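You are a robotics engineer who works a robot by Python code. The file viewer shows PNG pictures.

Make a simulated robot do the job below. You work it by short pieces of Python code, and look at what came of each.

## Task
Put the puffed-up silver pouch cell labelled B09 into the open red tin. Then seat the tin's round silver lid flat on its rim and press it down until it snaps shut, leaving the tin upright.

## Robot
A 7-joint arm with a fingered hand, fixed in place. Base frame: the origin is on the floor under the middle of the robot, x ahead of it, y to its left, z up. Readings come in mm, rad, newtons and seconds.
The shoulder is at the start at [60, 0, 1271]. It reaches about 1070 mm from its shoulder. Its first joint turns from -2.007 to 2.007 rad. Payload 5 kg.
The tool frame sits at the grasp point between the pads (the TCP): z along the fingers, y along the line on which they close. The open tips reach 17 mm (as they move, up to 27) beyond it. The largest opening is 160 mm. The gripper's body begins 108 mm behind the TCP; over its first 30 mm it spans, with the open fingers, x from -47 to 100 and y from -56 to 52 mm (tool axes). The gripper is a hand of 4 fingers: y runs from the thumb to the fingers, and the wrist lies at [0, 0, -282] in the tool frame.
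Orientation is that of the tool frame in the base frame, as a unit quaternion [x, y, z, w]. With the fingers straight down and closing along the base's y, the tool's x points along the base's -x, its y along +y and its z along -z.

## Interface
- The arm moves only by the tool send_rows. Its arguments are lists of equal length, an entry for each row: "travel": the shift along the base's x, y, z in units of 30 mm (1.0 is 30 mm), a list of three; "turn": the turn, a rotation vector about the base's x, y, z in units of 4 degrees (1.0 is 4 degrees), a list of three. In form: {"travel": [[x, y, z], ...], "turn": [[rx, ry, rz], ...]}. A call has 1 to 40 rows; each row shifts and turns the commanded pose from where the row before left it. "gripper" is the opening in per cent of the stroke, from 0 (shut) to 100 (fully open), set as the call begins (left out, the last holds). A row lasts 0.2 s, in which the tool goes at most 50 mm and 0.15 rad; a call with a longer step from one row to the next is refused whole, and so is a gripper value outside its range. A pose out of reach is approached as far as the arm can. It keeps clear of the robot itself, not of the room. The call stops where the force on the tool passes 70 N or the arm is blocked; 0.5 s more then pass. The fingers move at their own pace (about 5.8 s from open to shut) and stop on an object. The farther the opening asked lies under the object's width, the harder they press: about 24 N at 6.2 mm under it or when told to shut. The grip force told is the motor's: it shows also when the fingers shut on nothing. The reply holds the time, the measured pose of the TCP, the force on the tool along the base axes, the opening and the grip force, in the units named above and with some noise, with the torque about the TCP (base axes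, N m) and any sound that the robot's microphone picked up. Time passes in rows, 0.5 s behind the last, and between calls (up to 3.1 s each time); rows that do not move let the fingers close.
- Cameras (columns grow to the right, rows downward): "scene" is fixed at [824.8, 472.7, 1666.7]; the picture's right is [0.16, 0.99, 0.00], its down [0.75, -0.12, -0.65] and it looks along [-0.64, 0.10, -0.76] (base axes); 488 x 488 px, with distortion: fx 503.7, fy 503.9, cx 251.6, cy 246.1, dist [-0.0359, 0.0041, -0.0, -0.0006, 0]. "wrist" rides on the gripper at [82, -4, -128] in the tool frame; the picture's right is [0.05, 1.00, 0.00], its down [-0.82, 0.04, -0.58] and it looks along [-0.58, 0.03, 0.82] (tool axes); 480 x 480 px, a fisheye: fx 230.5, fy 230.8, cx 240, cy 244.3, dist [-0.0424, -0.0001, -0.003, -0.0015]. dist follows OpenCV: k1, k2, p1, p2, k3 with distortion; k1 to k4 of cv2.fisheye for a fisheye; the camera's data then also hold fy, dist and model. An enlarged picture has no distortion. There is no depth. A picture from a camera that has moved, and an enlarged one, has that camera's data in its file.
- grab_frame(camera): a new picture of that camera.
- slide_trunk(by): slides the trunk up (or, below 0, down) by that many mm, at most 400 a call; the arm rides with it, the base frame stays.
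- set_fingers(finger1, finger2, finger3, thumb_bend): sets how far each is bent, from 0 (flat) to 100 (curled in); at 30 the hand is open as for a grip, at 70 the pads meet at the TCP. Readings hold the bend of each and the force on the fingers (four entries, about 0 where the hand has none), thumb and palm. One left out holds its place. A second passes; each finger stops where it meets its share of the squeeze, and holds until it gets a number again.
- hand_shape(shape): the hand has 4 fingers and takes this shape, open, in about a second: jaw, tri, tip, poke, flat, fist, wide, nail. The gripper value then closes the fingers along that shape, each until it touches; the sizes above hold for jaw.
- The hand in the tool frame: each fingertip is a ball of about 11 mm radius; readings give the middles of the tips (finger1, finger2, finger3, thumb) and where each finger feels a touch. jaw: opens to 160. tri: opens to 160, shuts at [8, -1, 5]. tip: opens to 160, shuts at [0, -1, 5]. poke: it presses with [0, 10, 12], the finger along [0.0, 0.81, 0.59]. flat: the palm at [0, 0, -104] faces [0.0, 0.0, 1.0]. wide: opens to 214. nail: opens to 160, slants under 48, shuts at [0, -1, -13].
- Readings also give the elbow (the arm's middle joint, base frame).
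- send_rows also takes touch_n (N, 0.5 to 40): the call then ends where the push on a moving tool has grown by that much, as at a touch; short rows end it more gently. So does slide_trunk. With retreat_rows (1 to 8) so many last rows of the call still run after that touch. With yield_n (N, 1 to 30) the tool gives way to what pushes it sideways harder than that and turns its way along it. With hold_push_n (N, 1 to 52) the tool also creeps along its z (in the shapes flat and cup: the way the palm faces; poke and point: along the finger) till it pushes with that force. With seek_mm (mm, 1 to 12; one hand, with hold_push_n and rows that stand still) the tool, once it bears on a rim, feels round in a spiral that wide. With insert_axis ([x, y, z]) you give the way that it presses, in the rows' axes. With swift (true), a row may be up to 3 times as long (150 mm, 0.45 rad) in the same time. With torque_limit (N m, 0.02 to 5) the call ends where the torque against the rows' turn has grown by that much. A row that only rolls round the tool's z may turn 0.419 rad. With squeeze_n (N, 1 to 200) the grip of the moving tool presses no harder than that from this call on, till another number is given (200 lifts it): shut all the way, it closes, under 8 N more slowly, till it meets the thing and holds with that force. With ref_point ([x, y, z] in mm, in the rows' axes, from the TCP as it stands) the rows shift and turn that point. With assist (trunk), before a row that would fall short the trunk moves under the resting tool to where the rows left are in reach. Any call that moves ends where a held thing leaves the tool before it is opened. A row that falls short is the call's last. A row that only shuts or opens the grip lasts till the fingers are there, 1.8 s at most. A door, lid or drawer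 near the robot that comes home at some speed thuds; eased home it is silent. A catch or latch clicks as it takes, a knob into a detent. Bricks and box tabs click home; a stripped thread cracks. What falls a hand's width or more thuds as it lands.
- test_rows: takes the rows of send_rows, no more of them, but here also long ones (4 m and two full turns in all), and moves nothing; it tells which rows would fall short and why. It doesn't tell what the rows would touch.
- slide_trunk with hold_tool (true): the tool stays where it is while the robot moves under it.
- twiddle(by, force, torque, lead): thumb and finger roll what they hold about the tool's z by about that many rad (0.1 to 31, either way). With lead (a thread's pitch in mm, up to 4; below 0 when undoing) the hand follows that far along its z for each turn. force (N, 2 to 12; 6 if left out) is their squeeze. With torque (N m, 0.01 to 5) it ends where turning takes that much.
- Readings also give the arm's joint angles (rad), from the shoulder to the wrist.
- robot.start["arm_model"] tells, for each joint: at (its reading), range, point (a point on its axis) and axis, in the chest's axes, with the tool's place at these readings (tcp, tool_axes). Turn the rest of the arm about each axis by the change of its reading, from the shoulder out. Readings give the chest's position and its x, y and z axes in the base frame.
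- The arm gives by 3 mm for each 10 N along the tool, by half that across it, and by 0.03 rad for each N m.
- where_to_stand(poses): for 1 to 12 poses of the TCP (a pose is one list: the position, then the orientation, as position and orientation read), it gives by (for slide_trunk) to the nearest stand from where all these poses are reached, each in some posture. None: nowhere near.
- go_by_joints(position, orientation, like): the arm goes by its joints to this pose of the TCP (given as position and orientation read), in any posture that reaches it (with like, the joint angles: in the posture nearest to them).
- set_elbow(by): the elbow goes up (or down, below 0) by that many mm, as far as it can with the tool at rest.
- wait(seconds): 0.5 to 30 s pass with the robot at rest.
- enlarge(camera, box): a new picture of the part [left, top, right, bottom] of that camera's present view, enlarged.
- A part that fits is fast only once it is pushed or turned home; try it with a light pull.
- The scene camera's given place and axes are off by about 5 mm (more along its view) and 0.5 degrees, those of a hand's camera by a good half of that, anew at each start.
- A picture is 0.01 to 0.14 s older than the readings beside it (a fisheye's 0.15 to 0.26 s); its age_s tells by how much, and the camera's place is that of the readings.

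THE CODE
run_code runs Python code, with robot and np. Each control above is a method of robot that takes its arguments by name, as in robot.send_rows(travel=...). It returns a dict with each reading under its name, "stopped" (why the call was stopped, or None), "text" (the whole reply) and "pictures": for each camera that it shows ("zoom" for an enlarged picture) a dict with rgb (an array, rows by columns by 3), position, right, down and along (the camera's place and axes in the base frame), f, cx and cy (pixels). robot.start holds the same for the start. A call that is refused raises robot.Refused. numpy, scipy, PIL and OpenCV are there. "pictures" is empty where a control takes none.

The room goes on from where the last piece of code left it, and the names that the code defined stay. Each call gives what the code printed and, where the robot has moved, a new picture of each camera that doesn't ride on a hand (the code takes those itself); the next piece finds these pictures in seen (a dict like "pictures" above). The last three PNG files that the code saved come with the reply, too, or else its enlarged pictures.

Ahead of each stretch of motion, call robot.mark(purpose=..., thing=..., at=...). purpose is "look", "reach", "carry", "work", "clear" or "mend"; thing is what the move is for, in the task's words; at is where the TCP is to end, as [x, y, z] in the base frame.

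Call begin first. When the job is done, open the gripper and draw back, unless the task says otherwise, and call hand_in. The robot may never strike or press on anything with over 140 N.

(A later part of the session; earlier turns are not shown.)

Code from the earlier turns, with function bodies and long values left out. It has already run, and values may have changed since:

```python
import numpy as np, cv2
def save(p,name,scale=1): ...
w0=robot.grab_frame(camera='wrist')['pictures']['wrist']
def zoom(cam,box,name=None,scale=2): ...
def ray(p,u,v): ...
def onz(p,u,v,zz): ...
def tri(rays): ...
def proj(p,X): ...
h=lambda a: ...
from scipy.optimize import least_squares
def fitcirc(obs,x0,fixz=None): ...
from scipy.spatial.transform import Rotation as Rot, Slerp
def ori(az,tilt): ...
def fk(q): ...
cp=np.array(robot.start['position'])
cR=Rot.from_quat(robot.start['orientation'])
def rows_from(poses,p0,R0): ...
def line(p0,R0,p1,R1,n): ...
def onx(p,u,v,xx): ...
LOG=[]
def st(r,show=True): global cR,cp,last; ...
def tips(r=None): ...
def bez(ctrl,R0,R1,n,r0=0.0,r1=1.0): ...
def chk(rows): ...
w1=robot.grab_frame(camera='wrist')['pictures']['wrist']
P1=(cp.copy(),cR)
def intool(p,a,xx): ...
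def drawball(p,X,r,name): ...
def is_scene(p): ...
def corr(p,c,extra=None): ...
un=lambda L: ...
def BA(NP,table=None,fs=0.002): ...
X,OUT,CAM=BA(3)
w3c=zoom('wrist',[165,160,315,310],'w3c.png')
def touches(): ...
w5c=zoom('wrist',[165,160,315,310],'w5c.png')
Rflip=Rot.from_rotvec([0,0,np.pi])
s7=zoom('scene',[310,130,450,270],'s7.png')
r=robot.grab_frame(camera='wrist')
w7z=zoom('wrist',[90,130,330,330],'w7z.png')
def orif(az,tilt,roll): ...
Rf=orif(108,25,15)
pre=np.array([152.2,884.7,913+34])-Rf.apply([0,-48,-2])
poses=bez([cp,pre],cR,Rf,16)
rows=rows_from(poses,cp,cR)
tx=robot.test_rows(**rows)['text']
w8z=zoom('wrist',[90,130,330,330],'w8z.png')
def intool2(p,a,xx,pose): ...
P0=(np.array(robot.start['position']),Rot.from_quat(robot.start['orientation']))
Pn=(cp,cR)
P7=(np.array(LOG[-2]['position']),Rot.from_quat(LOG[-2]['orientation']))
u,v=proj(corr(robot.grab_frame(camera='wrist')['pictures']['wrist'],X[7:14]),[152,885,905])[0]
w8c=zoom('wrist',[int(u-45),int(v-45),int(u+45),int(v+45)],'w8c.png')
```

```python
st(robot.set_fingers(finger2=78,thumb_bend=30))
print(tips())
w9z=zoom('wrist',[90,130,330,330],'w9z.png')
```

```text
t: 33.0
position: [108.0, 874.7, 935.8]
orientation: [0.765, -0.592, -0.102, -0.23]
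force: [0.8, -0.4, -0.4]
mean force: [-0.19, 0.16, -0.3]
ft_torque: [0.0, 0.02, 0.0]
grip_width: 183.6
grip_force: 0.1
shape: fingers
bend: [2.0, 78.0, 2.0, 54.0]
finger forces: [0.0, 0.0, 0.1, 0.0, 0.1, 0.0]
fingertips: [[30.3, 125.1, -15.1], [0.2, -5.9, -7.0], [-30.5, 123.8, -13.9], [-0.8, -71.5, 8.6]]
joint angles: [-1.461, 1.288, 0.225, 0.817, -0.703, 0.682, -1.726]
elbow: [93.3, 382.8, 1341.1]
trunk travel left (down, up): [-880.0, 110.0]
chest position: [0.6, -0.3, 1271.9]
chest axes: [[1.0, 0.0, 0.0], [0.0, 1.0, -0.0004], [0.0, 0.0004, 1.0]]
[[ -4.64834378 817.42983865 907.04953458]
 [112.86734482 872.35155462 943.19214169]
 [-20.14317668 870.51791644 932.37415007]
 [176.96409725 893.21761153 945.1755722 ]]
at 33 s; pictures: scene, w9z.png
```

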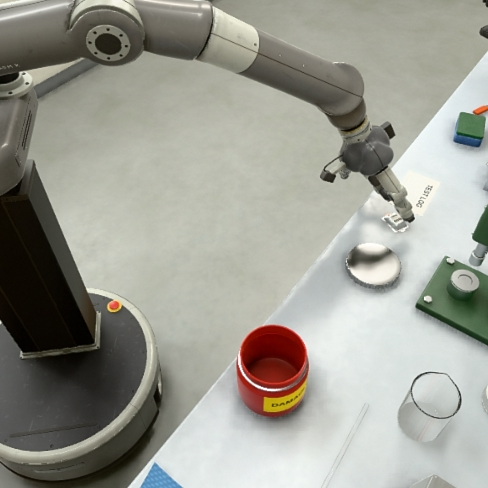

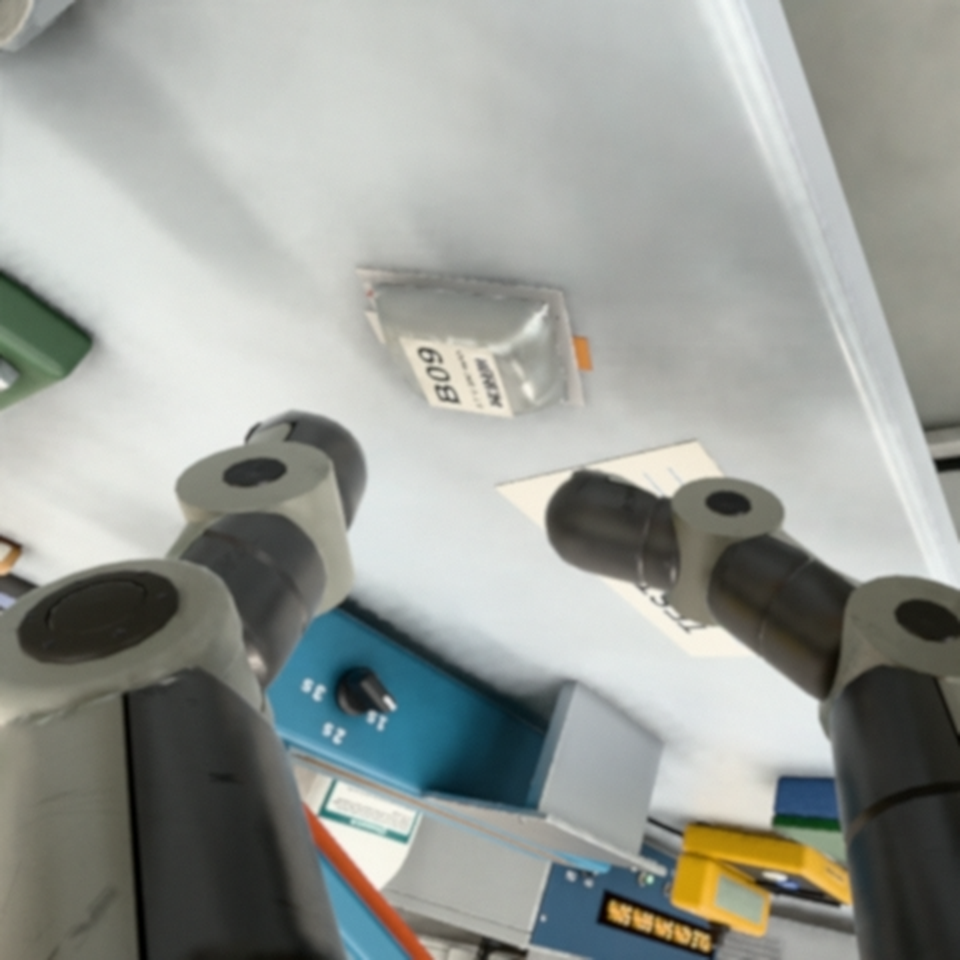

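```python
cw=corr(w8c,X[7:14]);cs=corr(s7,X[:7])
A=[onz(cw,*h(a),900.3) for a in [(177,293),(772,360),(836,693)]]
B=[onz(cs,*h(a),900.3) for a in [(494,613),(594,716),(689,676)]]
print(A,B)
cc=(A[0]+A[2])/2;d=A[0]-A[1];ang=np.degrees(np.arctan2(d[1],d[0]));print(cc,(B[0]+B[2])/2,ang)
Tt=np.array([0,-64,9.]);Ft=np.array([0,-5,-7.5])
def pinchpose(ang,lean):
    e=-np.array([np.cos(np.radians(ang)),np.sin(np.radians(ang)),0])
    roll=np.degrees(np.arctan2(16.5,59))+np.degrees(np.arcsin(2.2/61.3/np.cos(np.radians(lean))))
    return orif(ang+90,lean,roll),e
Rg,e=pinchpose(ang,22)
pg=np.array([cc[0],cc[1],911.3])+e*35-Rg.apply(Ft)
print(pg,pg+Rg.apply([Tt,Ft,[30,125,-15],[30,112,-40],[100,0,-108]]))
poses=bez([cp,pg+[0,0,25],pg+[0,0,3]],cR,Rg,12,0,0.7)+line(pg+[0,0,3],Rg,pg+[0,0,-4.5],Rg,10)+[(pg+[0,0,-3.7],Rg)]
rows=rows_from(poses,cp,cR);chk(rows);tx=robot.test_rows(**rows)['text'];print(tx)
assert 'every row is in reach' in tx
robot.mark(purpose='reach',thing='puffed-up silver pouch cell B09',at=pg.tolist())
st(robot.send_rows(**rows,touch_n=2.0,retreat_rows=1))
print(pg,tips(),touches())
w10=zoom('wrist',[110,160,290,300],'w10.png')
s10=zoom('scene',[360,185,430,255],'s10.png')
```

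```text
[array([183.37946672, 877.57914059, 900.3       ]), array([136.61676851, 861.43265674, 900.3       ]), array([124.99401348, 895.91322467, 900.3       ])] [array([133.24506813, 860.31268718, 900.3       ]), array([179.40336123, 875.9628865 , 900.3       ]), array([168.19208857, 910.08199357, 900.3       ])]
[154.1867401  886.74618263 900.3       ] [150.71857835 885.19734038 900.3       ] 19.04905352790181
[117.71648216 877.59003229 903.26013078] [[179.25883016 894.46341684 913.49869988]
 [121.10335776 875.32296885 911.3       ]
 [  7.04158103 819.46868662 869.74930511]
 [ 14.89463024 811.17046566 895.50719996]
 [129.26761607 742.74596163 961.11899281]]
rows 23 max mm 3.6 max rad 0.015
every row is in reach
fingertips at the last pose, as now bent (base frame): [[6.0, 821.0, 865.0], [121.0, 877.0, 907.0], [-11.0, 874.0, 887.0], [185.0, 897.0, 912.0]]
t: 37.7
position: [117.9, 879.4, 904.0]
orientation: [0.772, -0.587, -0.065, -0.236]
force: [0.4, -0.6, 2.4]
ft_torque: [-0.03, -0.01, -0.01]
grip_width: 208.1
grip_force: 1.0
shape: fingers
bend: [2.0, 78.0, 2.0, 29.0]
finger forces: [0.0, 1.7, 0.0, 0.0, 0.0, 0.0]
fingertips: [[30.3, 125.1, -15.1], [0.3, -5.6, -6.1], [-30.5, 123.8, -13.9], [-0.3, -96.1, 3.3]]
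touch: [-, [6.5, -2.0, 3.1], -, -]
joint angles: [-1.503, 1.403, 0.185, 0.651, -0.74, 0.78, -1.77]
elbow: [80.3, 384.6, 1299.6]
joints allow a turn about the tool's z of: [5.236, -1.222]
a touch in row 17; it went on from row 23
trunk travel left (down, up): [-880.0, 110.0]
chest position: [0.6, -0.5, 1271.9]
chest axes: [[1.0, 0.0, 0.0], [0.0, 1.0, -0.0002], [0.0, 0.0002, 1.0]]
[117.71648216 877.59003229 903.26013078] [[  7.24196651 821.22796534 869.83973057]
 [122.15819781 877.5696262  910.86858669]
 [ -9.73529987 875.23052653 892.0942989 ]
 [208.39583118 900.32168612 928.87926023]] [None, array([122.3, 875.5, 899.4]), None, None]
at 38 s; pictures: scene, w10.png, s10.png
```

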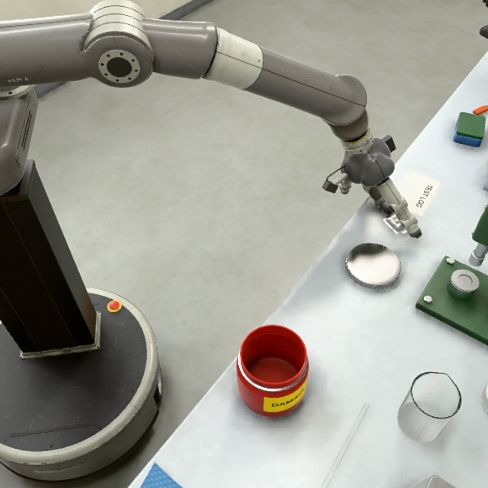

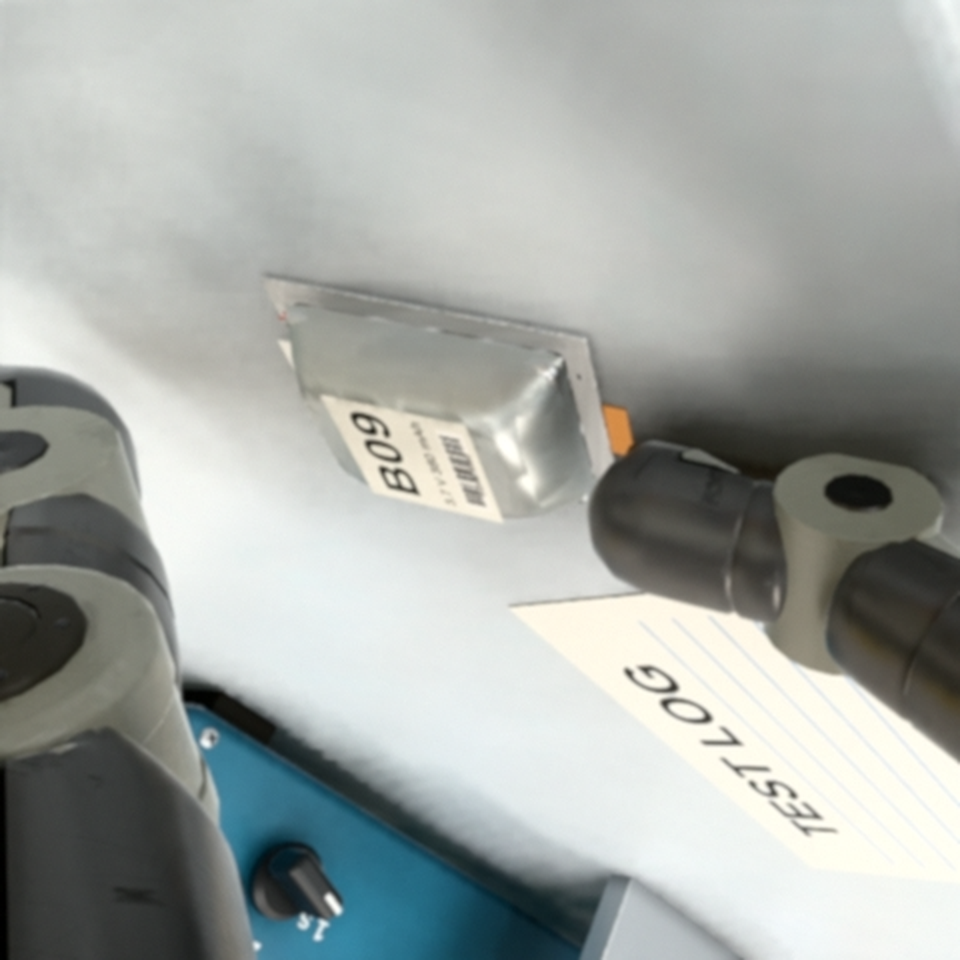

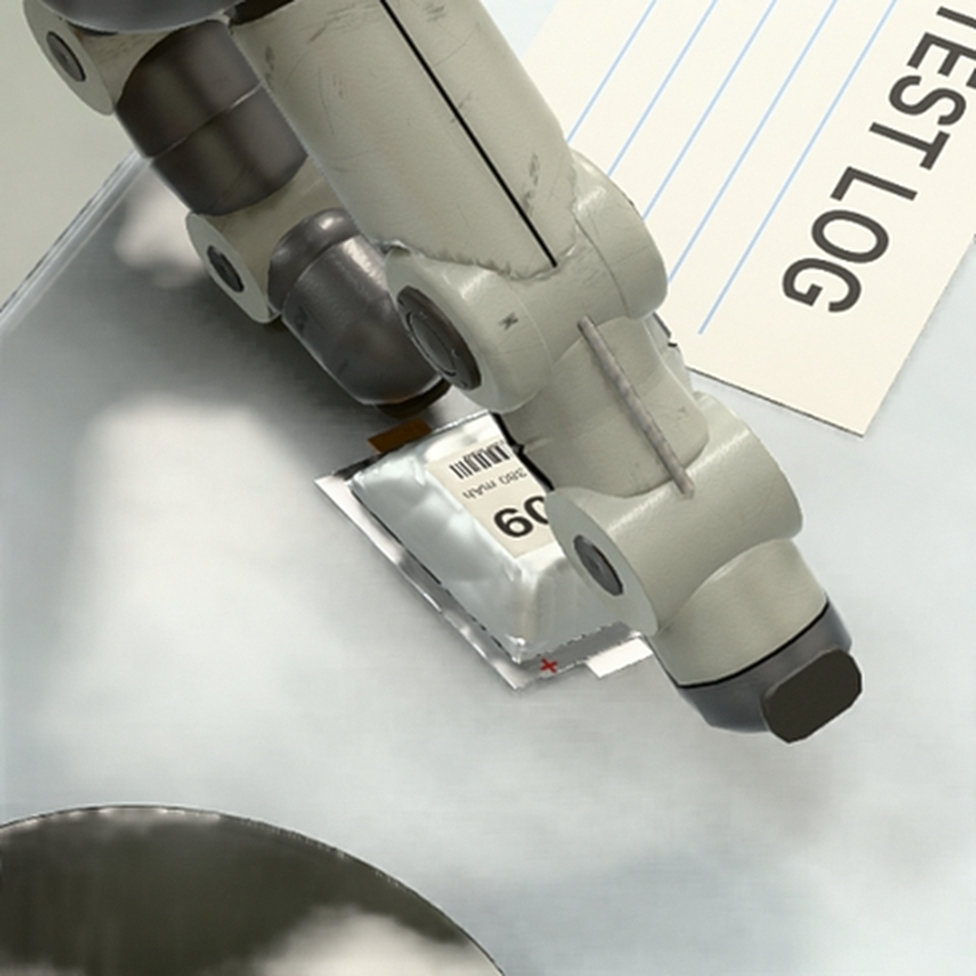

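```python
st(robot.set_fingers(thumb_bend=60),False)
d=np.array([0.326,-0.945,0])*1.8+[0,0,0.4]
st(robot.send_rows(travel=[(d/90).tolist()]*3+[[0,0,0]]*12,turn=[[0,0,0]]*15))
print(tips(),touches())
w11=zoom('wrist',[110,160,290,300],'w11.png')
s11=zoom('scene',[360,185,430,255],'s11.png')
```

```text
t: 42.1
position: [117.5, 876.8, 906.9]
orientation: [0.771, -0.587, -0.064, -0.238]
force: [0.9, 0.4, 4.3]
mean force: [0.63, 0.05, 2.93]
ft_torque: [0.02, -0.08, -0.01]
grip_width: 178.0
grip_force: 2.5
shape: fingers
bend: [2.0, 78.0, 2.0, 60.0]
finger forces: [0.1, 2.9, 0.0, 0.0, 1.8, 0.0]
fingertips: [[30.3, 125.1, -15.1], [0.0, -5.6, -5.8], [-30.5, 123.8, -13.9], [-0.7, -64.5, 11.5]]
touch: [-, [6.5, -12.1, 4.1], -, [3.1, -54.7, 17.7]]
joint angles: [-1.501, 1.389, 0.18, 0.677, -0.74, 0.768, -1.758]
elbow: [78.3, 387.9, 1302.3]
joints allow a turn about the tool's z of: [5.236, -1.222]
trunk travel left (down, up): [-880.0, 110.0]
chest position: [0.6, -0.7, 1271.9]
chest axes: [[1.0, 0.0, 0.0], [0.0, 1.0, -0.0001], [0.0, 0.0001, 1.0]]
[[  6.86092203 818.92099765 872.18508227]
 [121.69230968 875.34028387 913.63006452]
 [-10.09728132 872.90272468 894.50463616]
 [179.72955039 895.2288062  915.89178295]] [None, array([131.5, 875.3, 904.4]), None, array([172.8, 892.7, 906.1])]
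at 42 s; pictures: scene, w11.png, s11.png
```

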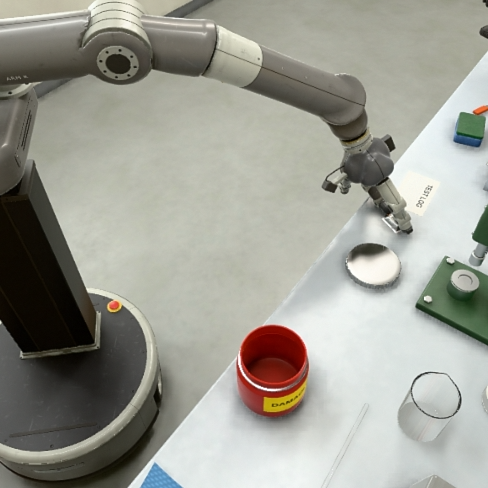

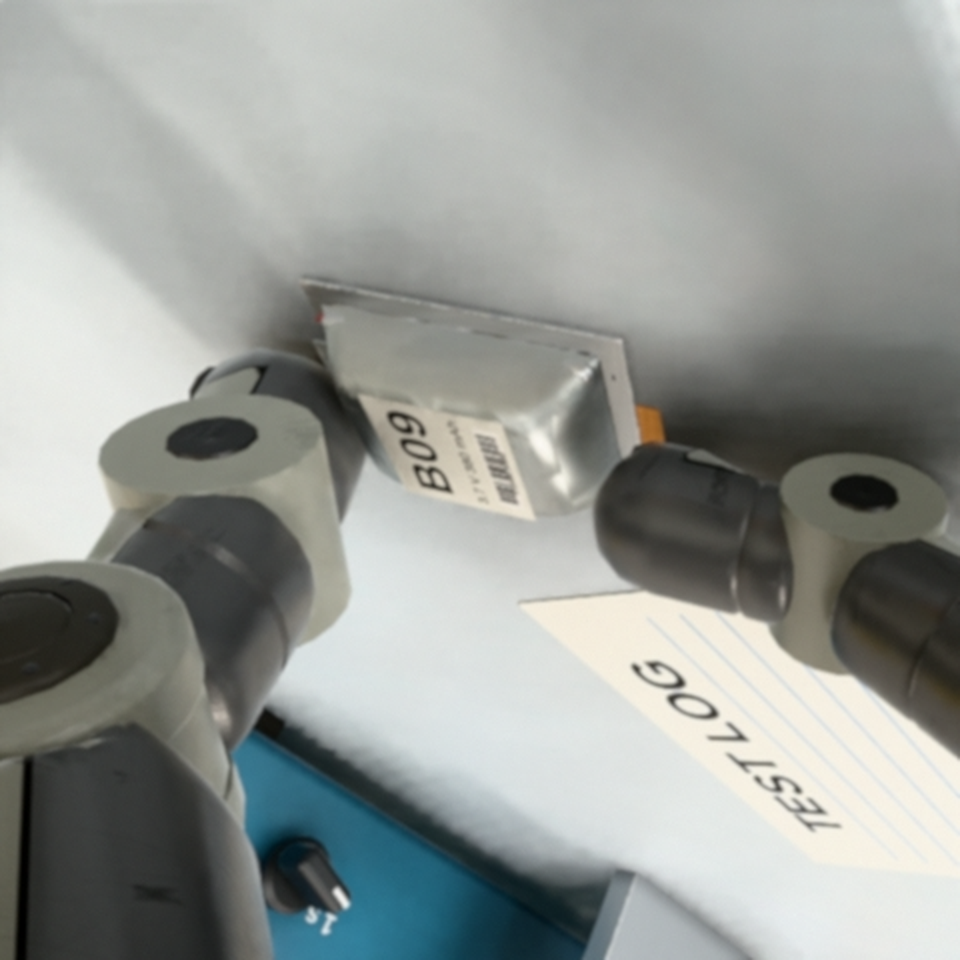

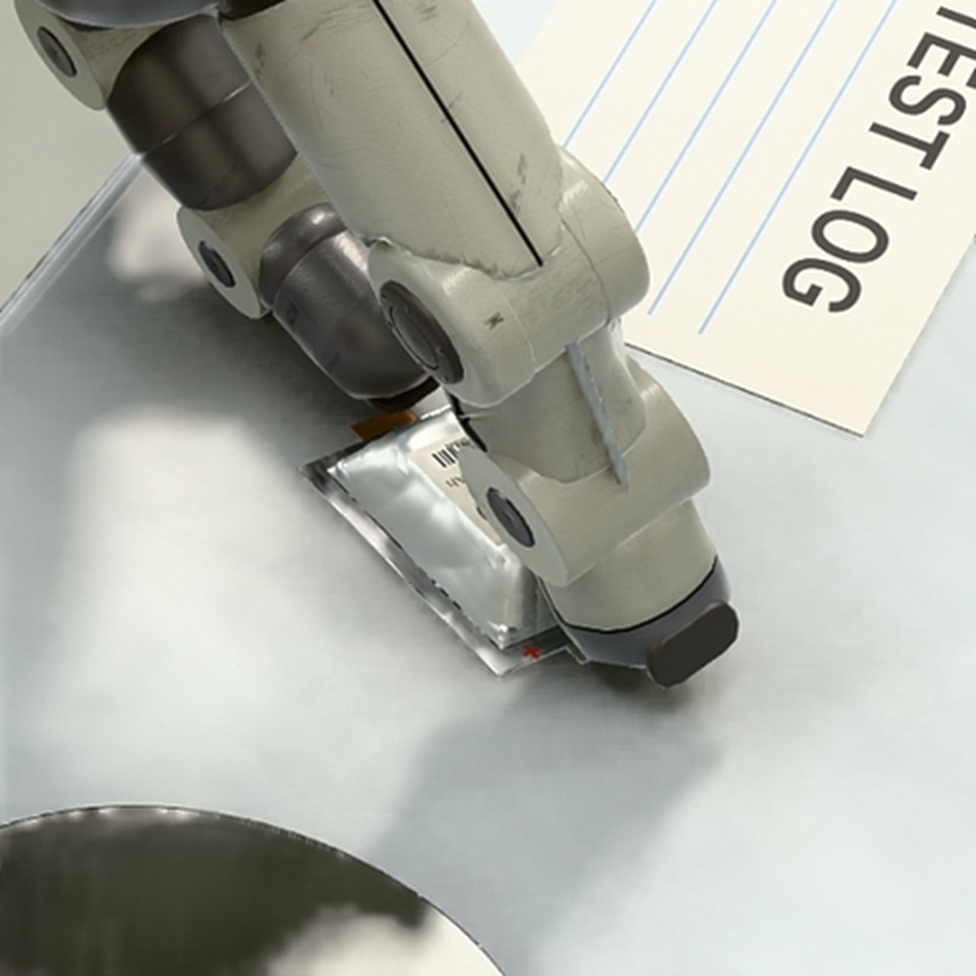

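```python
robot.mark(purpose='mend',thing='puffed-up silver pouch cell B09',at=(cp-[0,0,2]).tolist())
Ft=np.array([0,-5.6,-6.2]);Fw=cp+cR.apply(Ft)
Rg2=cR*Rot.from_rotvec([np.radians(-3.3),0,0])
Rg2=Rot.from_rotvec([0,0,np.radians(-1.0)])*Rg2
pg=np.array([Fw[0],Fw[1],911.6])+np.array([0.326,-0.945,0])*0.8-Rg2.apply(Ft)
print(pg+Rg2.apply([[0,-68,11],Ft]))
st(robot.set_fingers(thumb_bend=40),False);print(last['fingertips'],last['finger forces'])
rows=rows_from([(cp,cR)]*2+bez([cp,pg],cR,Rg2,6),cp,cR);print(robot.test_rows(**rows)['text'])
st(robot.send_rows(**rows,squeeze_n=10))
print(pg,tips(),touches())
w12=zoom('wrist',[110,160,290,300],'w12.png')
s12=zoom('scene',[360,185,430,255],'s12.png')
```

```text
[[183.37006478 894.62007656 911.25687155]
 [121.880802   874.40738685 911.6       ]]
[[30.3, 125.1, -15.1], [0.0, -5.7, -6.4], [-30.5, 123.8, -13.9], [-0.6, -76.1, 7.7]] [0.1, 0.0, 0.0, 0.0, 0.0, 0.1]
every row is in reach
fingertips at the last pose, as now bent (base frame): [[6.0, 818.0, 876.0], [122.0, 875.0, 911.0], [-11.0, 871.0, 898.0], [191.0, 895.0, 916.0]]
t: 45.1
position: [118.7, 876.2, 903.8]
orientation: [0.773, -0.59, -0.077, -0.219]
force: [-0.4, -0.7, 0.3]
ft_torque: [0.03, -0.01, -0.03]
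grip_width: 187.9
grip_force: 0.3
shape: fingers
bend: [2.0, 78.0, 2.0, 41.0]
finger forces: [0.0, 0.4, 0.0, 0.1, 0.0, 0.0]
fingertips: [[30.3, 125.1, -15.1], [0.0, -5.7, -6.4], [-30.5, 123.8, -13.9], [0.1, -75.2, 4.5]]
touch: [-, [5.9, -5.5, 3.3], -, -]
joint angles: [-1.471, 1.401, 0.227, 0.653, -0.716, 0.791, -1.824]
elbow: [86.8, 386.2, 1302.6]
joints allow a turn about the tool's z of: [5.236, -1.222]
trunk travel left (down, up): [-880.0, 110.0]
chest position: [0.6, -0.3, 1271.9]
chest axes: [[1.0, 0.0, 0.0], [0.0, 1.0, -0.0004], [0.0, 0.0004, 1.0]]
[117.40084077 875.90669803 904.70928064] [[  7.0451179  817.12582302 874.82520202]
 [123.20158226 874.63303159 910.92252533]
 [ -9.2866871  871.34441026 897.03751715]
 [190.52001573 893.64925909 918.38453626]] [None, array([126.1, 873.6, 900. ]), None, None]
at 45 s; pictures: scene, w12.png, s12.png
```

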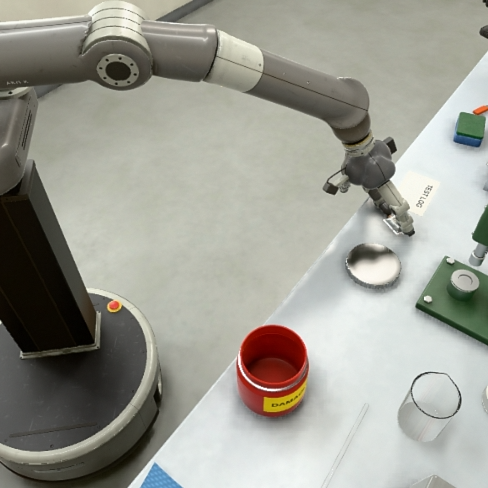

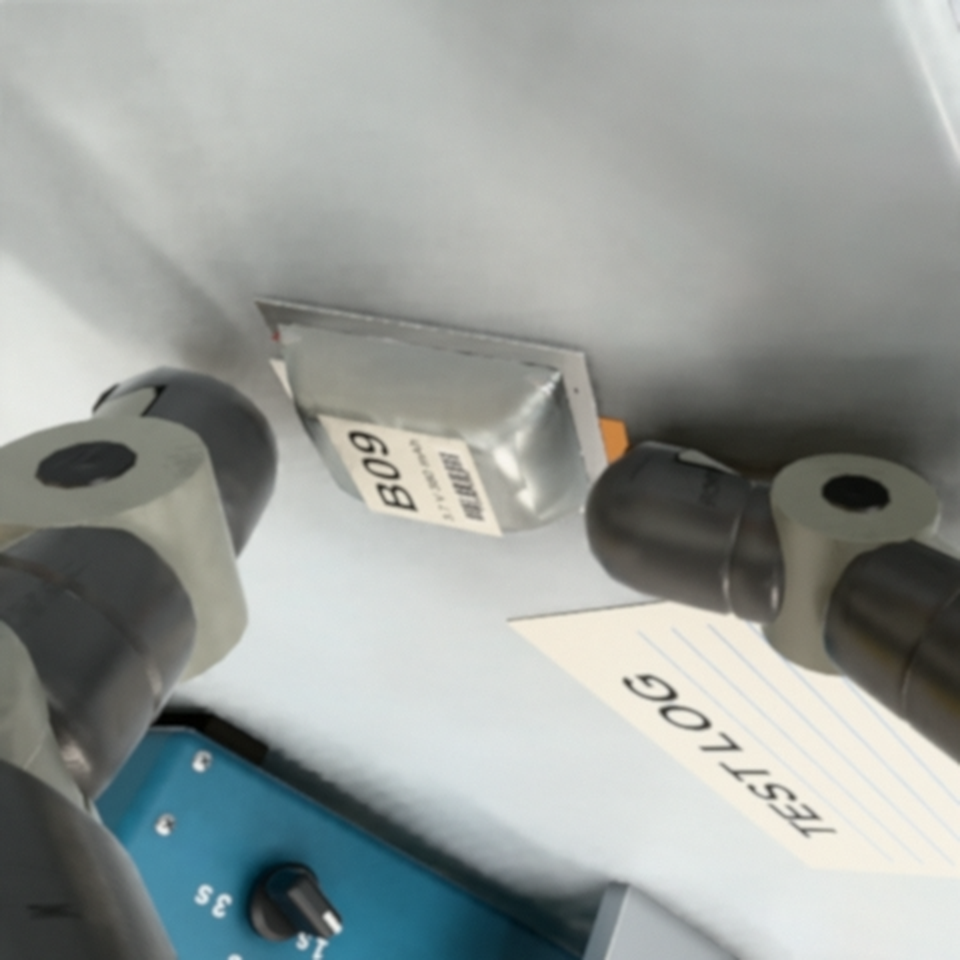

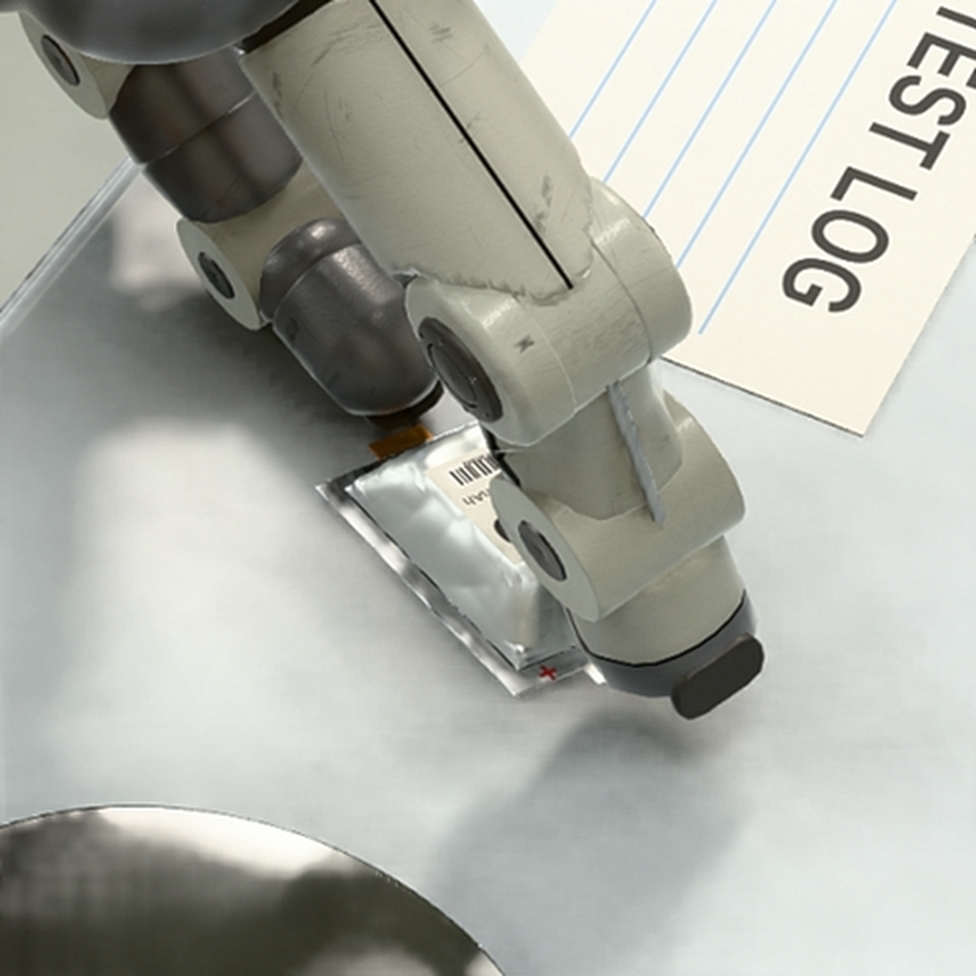

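```python
Fw=cp+cR.apply(Ft)
Rg2=cR*Rot.from_rotvec([np.radians(-3.4),0,0])
pg=Fw+[0,0,0.7]-Rg2.apply(Ft)
print(pg+Rg2.apply([[0,-75.2,4.5],[0,-67.5,6],Ft]))
st(robot.send_rows(**rows_from(bez([cp,pg],cR,Rg2,4),cp,cR)),False)
print(tips(),touches(),last['finger forces'])
st(robot.set_fingers(thumb_bend=56),False);print(last['position'],last['fingertips'],last['finger forces'],last['force'],touches())
st(robot.send_rows(travel=[[0,0,0]]*5,turn=[[0,0,0]]*5,hold_push_n=4,insert_axis=[0,0,-1]))
print(tips(),touches())
w13=zoom('wrist',[110,160,290,300],'w13.png')
s13=zoom('scene',[360,185,430,255],'s13.png')
```

```text
[[190.34737335 895.3453959  915.26884903]
 [183.13446233 894.17915126 912.41336519]
 [123.13483916 874.69821004 911.41930839]]
[[  4.89037787 815.02432227 884.85612669]
 [121.72595818 875.3420543  913.38047378]
 [-11.24211513 869.29849517 907.0783414 ]
 [189.77948323 895.97071978 917.09879173]] [] [0.0, 0.1, 0.0, 0.0, 0.0, 0.0]
[116.1, 877.4, 909.5] [[30.3, 125.1, -15.1], [0.1, -6.1, -8.2], [-30.5, 123.8, -13.9], [0.3, -57.1, 6.4]] [0.1, 5.7, 0.0, 0.0, 5.6, 0.0] [0.8, 0.2, 6.8] [None, array([130.7, 876.7, 906.8]), None, array([165.8, 892.1, 907.5])]
t: 48.6
position: [117.1, 878.0, 915.3]
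orientation: [0.778, -0.588, -0.095, -0.198]
force: [1.5, 0.2, 7.5]
mean force: [0.31, 0.03, 7.89]
ft_torque: [0.03, -0.15, -0.04]
grip_width: 161.1
grip_force: 6.5
shape: fingers
bend: [2.0, 78.0, 2.0, 55.0]
finger forces: [0.0, 7.0, 0.1, 0.0, 5.9, 0.0]
fingertips: [[30.3, 125.1, -15.1], [0.1, -5.7, -5.7], [-30.5, 123.8, -13.9], [0.3, -47.4, 5.6]]
touch: [-, [6.6, -12.3, 3.5], -, [4.7, -40.0, 13.0]]
joint angles: [-1.442, 1.403, 0.281, 0.62, -0.688, 0.836, -1.916]
elbow: [100.0, 384.2, 1296.6]
joints allow a turn about the tool's z of: [5.411, -1.047]
trunk travel left (down, up): [-880.0, 110.0]
chest position: [-0.4, 0.7, 1271.6]
chest axes: [[1.0, 0.0, 0.0], [0.0, 1.0, 0.0002], [0.0, -0.0002, 1.0]]
[[  5.3477762  816.33959202 892.81568185]
 [122.07753421 876.82584891 921.53181534]
 [-10.938894   870.52211493 915.14880937]
 [162.84783834 890.96907983 919.4410452 ]] [None, array([131. , 876.5, 912. ]), None, array([157.7, 888.5, 909.6])]
at 49 s; pictures: scene, w13.png, s13.png
```

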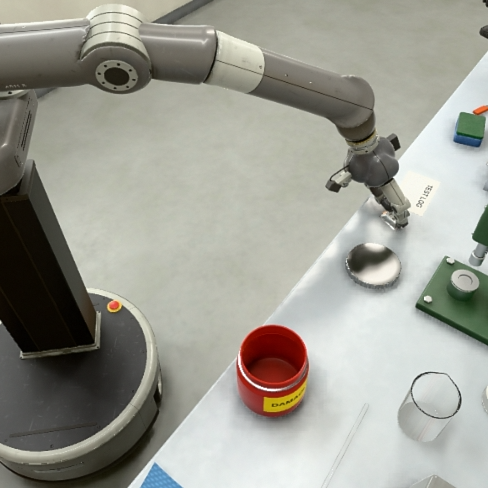

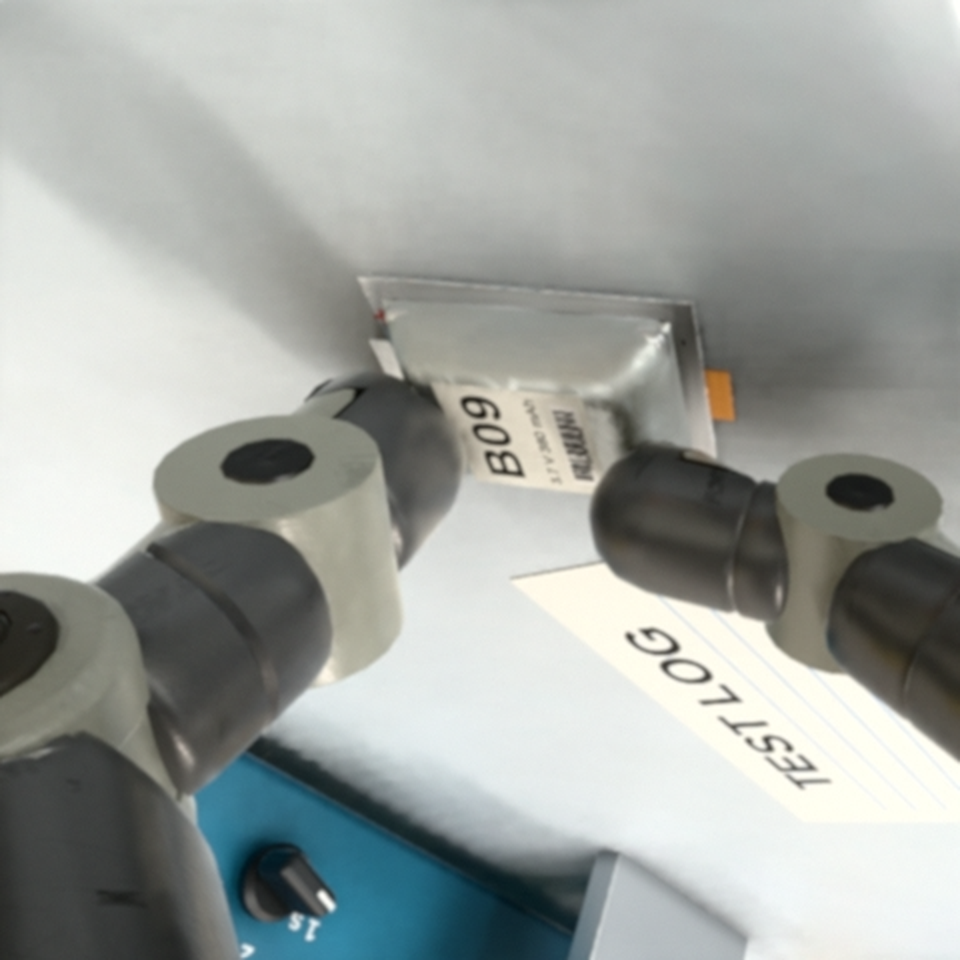

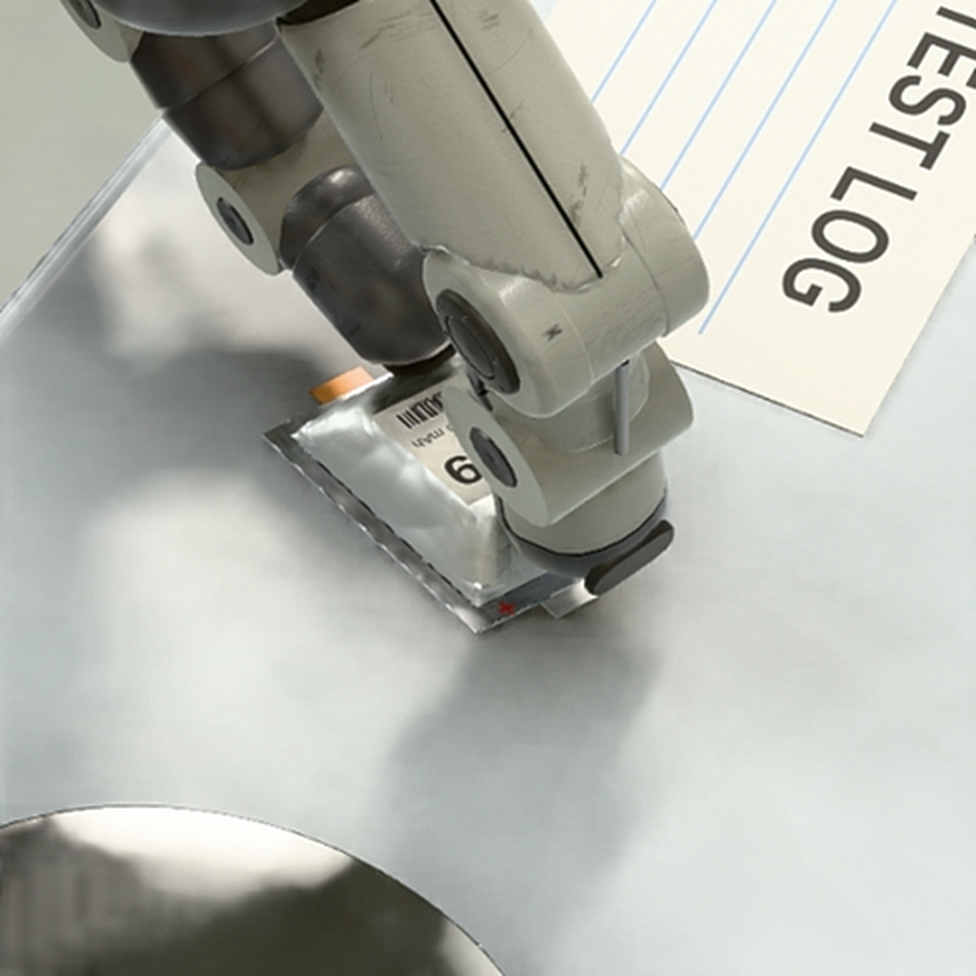

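```python
c0=np.mean([OUT['cell%d'%i] for i in range(4)],0);ex=(OUT['cell1']-OUT['cell0']+OUT['cell2']-OUT['cell3']);ex[2]=0;ex/=np.linalg.norm(ex);ey=np.cross([0,0,1],ex)
Bc=np.stack([ex,ey,[0,0,1]],1);MC={i:Bc.T@(OUT['cell%d'%i]-c0)+[0,0,0.4] for i in range(9)}
for i in MC:print(i,MC[i].round(1))
def cellpose(p,obs,wr=True):
    c=corr(p,X[7:14] if wr else X[:7])
    def res(x):
        R=Rot.from_rotvec([0,0,x[3]]);return np.concatenate([proj(c,x[:3]+R.apply(MC[i]))[0]-h(a) for i,a in obs])
    s=least_squares(res,[150,885,900,0.3],x_scale=[1,1,1,.02]);return s.x,np.abs(s.fun).max()
def find(t): return [r for r in LOG if abs(r['t']-t)<0.06][0]
for nm,p,t,obs in [('w3c',w3c,14.1,[(3,(236,284)),(2,(627,284)),(1,(625,568))]),('w5c',w5c,19.3,[(3,(245,282)),(2,(636,282)),(1,(633,567))]),
   ('w10',w10,37.7,[(1,(264,275)),(0,(586,336)),(6,(625,406))]),('w11',w11,42.1,[(1,(301,277)),(0,(624,338)),(6,(661,407))]),('w12',w12,45.1,[(1,(256,298)),(0,(584,352)),(6,(624,420))]),('w13',w13,48.6,[(1,(358,277)),(0,(694,302)),(6,(729,372)),(7,(736,421))])]:
    x,e=cellpose(p,obs);r=find(t);R=Rot.from_rotvec([0,0,-x[3]]);Rt=Rot.from_quat(r['orientation'])
    print(nm,x.round(2),round(e,2),'balls',R.apply(tips(r)[[1,3]]-x[:3]).round(1).tolist(),'touch',[R.apply(np.array(r['position'])+Rt.apply(q)-x[:3]).round(1).tolist() for q in (r['touch'][1],r['touch'][3]) if q is not None])
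a=zoom('wrist',[150,170,220,240],'a.png');b=zoom('wrist',[195,175,265,245],'b.png');c=zoom('scene',[368,198,418,248],'c.png')
```

```text
0 [-24.6 -18.1   0.2]
1 [ 24.6 -18.    0.5]
2 [24.6 18.   0.6]
3 [-24.6  18.1   0.3]
4 [ 23.2 -10.9   1. ]
5 [-11.   11.1  12.8]
6 [-28.2  -5.1  -0.2]
7 [-28.1   5.2   0.3]
8 [ 7.7  8.8 13.5]
w3c [152.23 884.62 899.67   0.33] 0.17 balls [[27.0, -0.5, 19.5], [-20.5, 0.4, 20.6]] touch [[25.6, 0.1, 6.2], [-15.8, 0.7, 9.0]]
w5c [150.59 883.54 899.65   0.33] 0.57 balls [[27.1, -1.6, 17.4], [-21.7, -0.7, 18.5]] touch [[24.3, -0.8, 3.6], [-18.7, -0.5, 6.1]]
w10 [158.99 890.25 898.88   0.32] 0.14 balls [[-39.0, -0.5, 12.0], [50.1, -5.9, 30.0]] touch [[-39.5, -2.5, 0.5]]
w11 [156.4  887.4  900.16   0.32] 0.06 balls [[-36.7, -0.6, 13.5], [24.6, 0.1, 15.7]] touch [[-27.4, -3.7, 4.2], [17.3, -0.1, 6.0]]
w12 [161.1  889.59 899.86   0.32] 0.3 balls [[-40.7, -2.3, 11.1], [29.2, -5.4, 18.5]] touch [[-38.3, -4.2, 0.1]]
w13 [146.73 885.24 902.78   0.39] 0.68 balls [[-26.0, 1.6, 18.8], [17.1, -0.8, 16.7]] touch [[-17.8, -2.1, 9.3], [11.4, -1.1, 6.8]]
at 49 s; pictures: a.png, b.png, c.png
```

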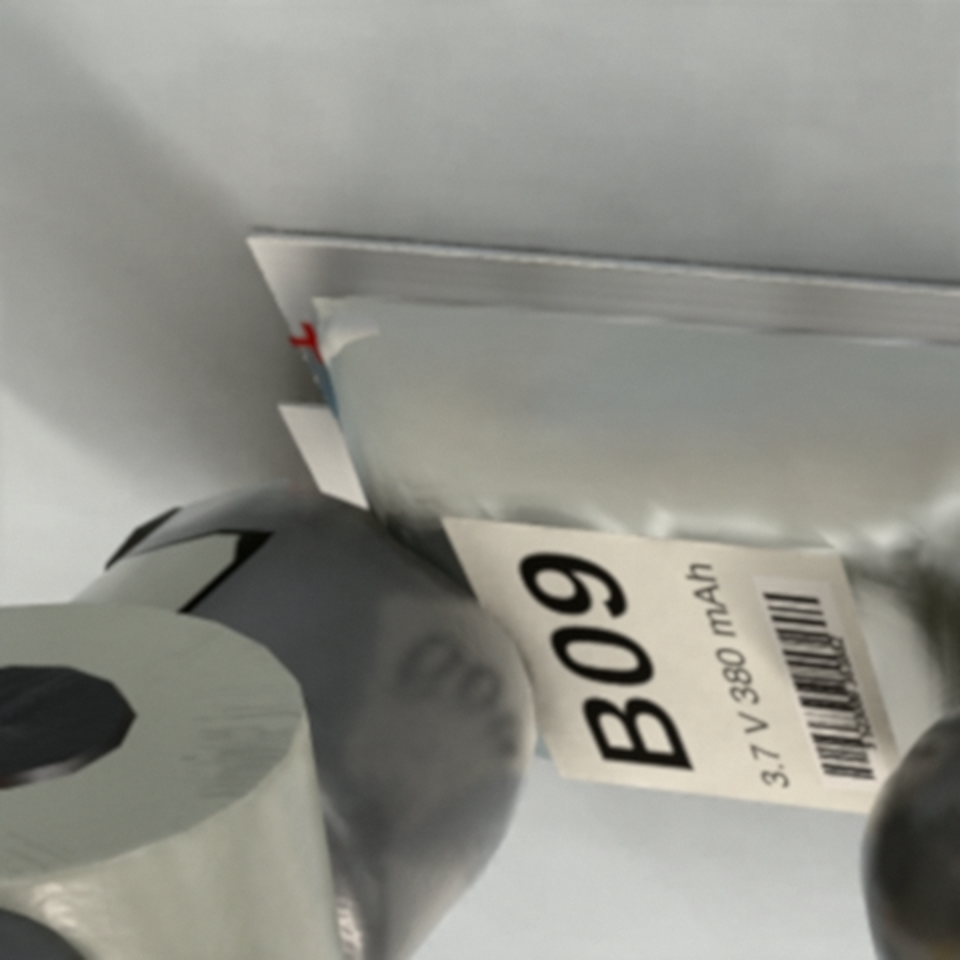

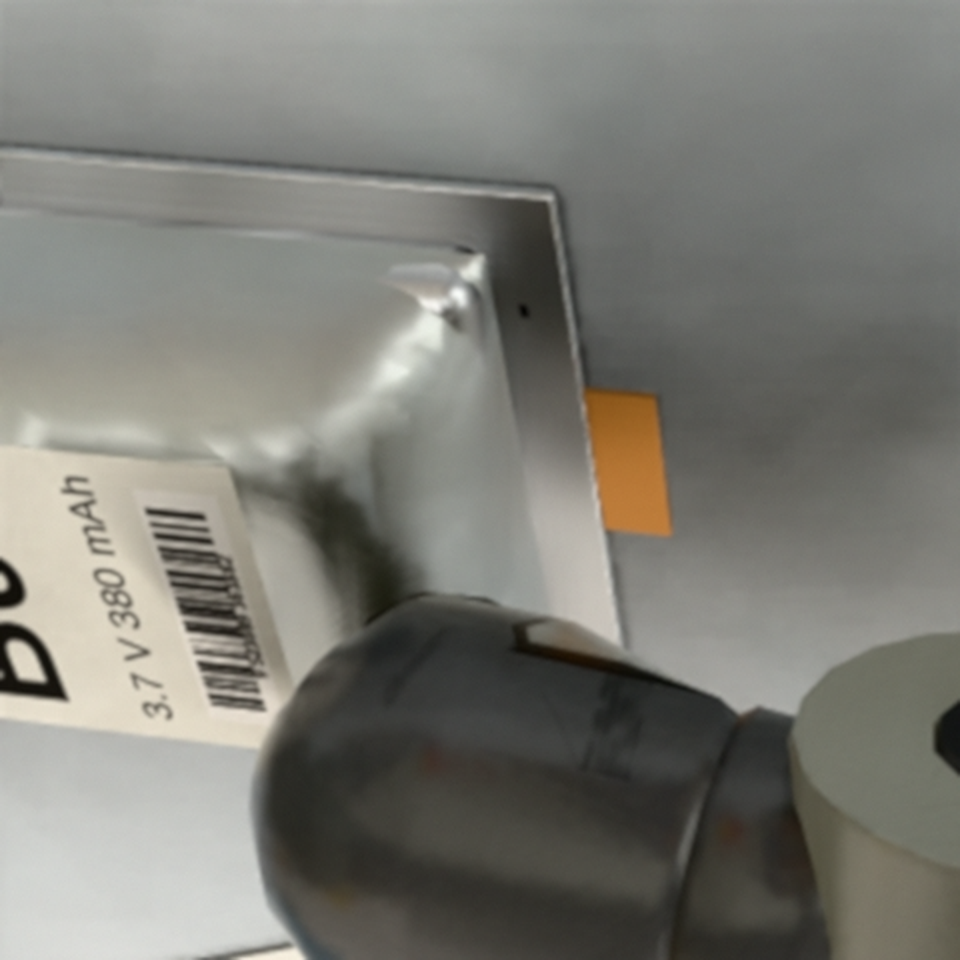

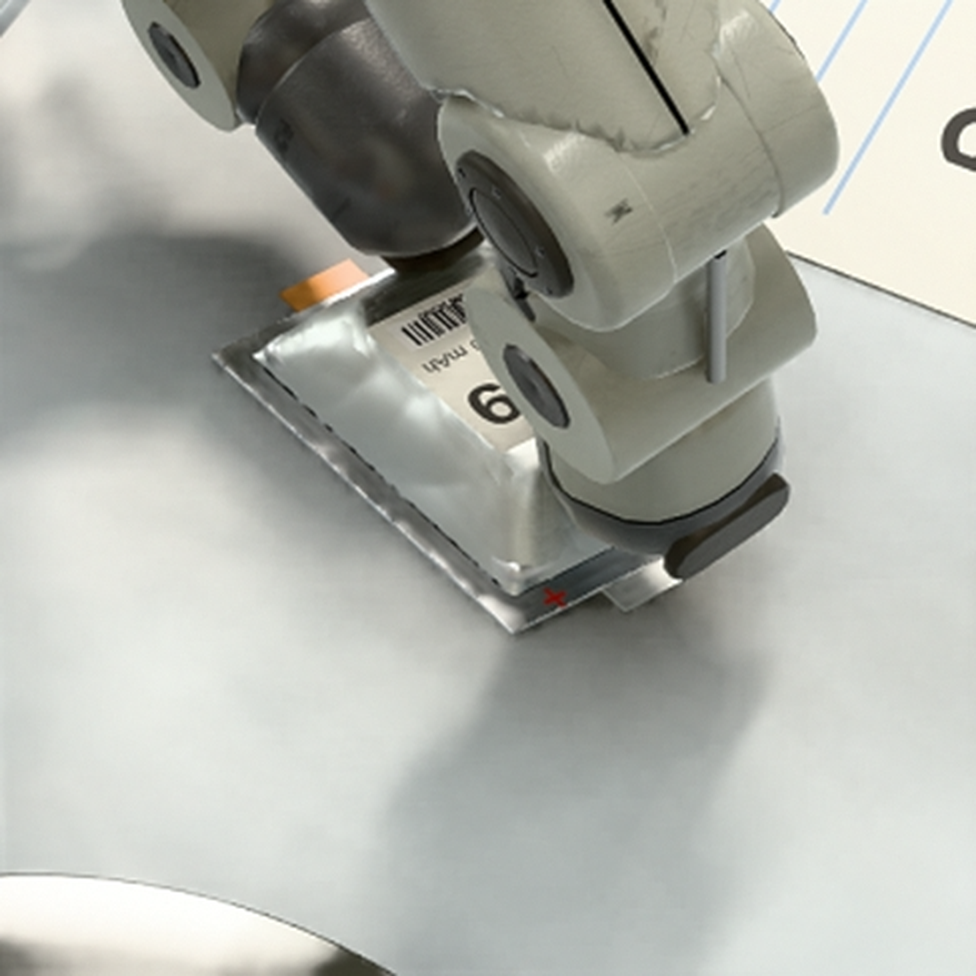

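```python
nrm=np.array([-1,-1,0])/np.sqrt(2)
ze=zoom('scene',[322,190,402,270],'ze.png')
xc,e=cellpose(c,[(0,(210,354)),(1,(513,634)),(6,(279,293)),(7,(351,258)),(4,(554,598))],False);print(xc,e)
cs=corr(c,X[:7]);A=onz(cs,*h((210,354)),900.3);B=onz(cs,*h((513,634)),900.3);d=(B-A)/np.linalg.norm(B-A);cc=(A+B)/2+18.05*np.cross([0,0,1],d);ang=np.degrees(np.arctan2(d[1],d[0]));print(cc,ang)
E=[onz(CAM['z0'],*h(a),899) for a in [(0,497),(409,0)]];print(E,[q[0]+q[1] for q in E])
sdist=lambda p:(917.5-p[0]-p[1])/np.sqrt(2)
print('s',sdist(cc))
poses=[];p=cc.copy();steps=[0,0,1,2]+[3]*16+[2,1];tot=0
for ds in steps:
    tot+=ds;a=ang+(45-ang)*min(1,tot/48);p=p-ds*np.array([np.cos(np.radians(a)),np.sin(np.radians(a)),0])
    Rz=Rot.from_rotvec([0,0,np.radians(a-ang)]);poses.append((p+Rz.apply(cp-cc),Rz*cR))
print(p,sdist(p))
rows=rows_from(poses,cp,cR);chk(rows);tx=robot.test_rows(**rows)['text'];print(tx)
def edgeR(phi):
    f=np.radians(phi);z=-nrm*np.cos(f)+np.array([0,0,-np.sin(f)]);y=nrm*np.sin(f)+np.array([0,0,-np.cos(f)])
    return Rot.from_matrix(np.stack([np.cross(y,z),y,z],1))
pe=p+nrm*(13-sdist(p));pe[2]=887.5
more=poses[::4]+line(*poses[-1],pe-edgeR(30).apply([0,18,6]),edgeR(30),10);more+=line(*more[-1],pe-edgeR(-5).apply([0,18,6]),edgeR(-5),10)
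print(robot.test_rows(**rows_from(more,cp,cR))['text'])
```

```text
[146.66219526 880.69546583 903.77320074   0.38056555] 0.5432509101024152
[143.2883318  882.67369851 900.3       ] 22.22375567182326
[array([155.17856741, 763.09221299, 899.        ]), array([-16.64659294, 933.92328293, 899.        ])] [np.float64(918.270780396824), np.float64(917.2766899917755)]
s -76.69423713141381
[ 99.65709972 851.5578433  900.3       ] -23.840064837496392
rows 22 max mm 3.2 max rad 0.025
every row is in reach
fingertips at the last pose, as now bent (base frame): [[-2.0, 736.0, 890.0], [82.0, 837.0, 918.0], [-38.0, 779.0, 912.0], [115.0, 866.0, 915.0]]
would fall short: row 26 (row 26: the arm would meet the robot's body; short by 1.0 mm and 0.052 rad; the last pose is in reach with the trunk moved by -100.0 mm; with assist the robot looks for a place from which the rows are in reach)
fingertips at the last pose, as now bent (base frame): [[86.0, 793.0, 775.0], [64.0, 814.0, 907.0], [44.0, 837.0, 776.0], [70.0, 820.0, 949.0]]
at 49 s; pictures: scene, ze.png
```

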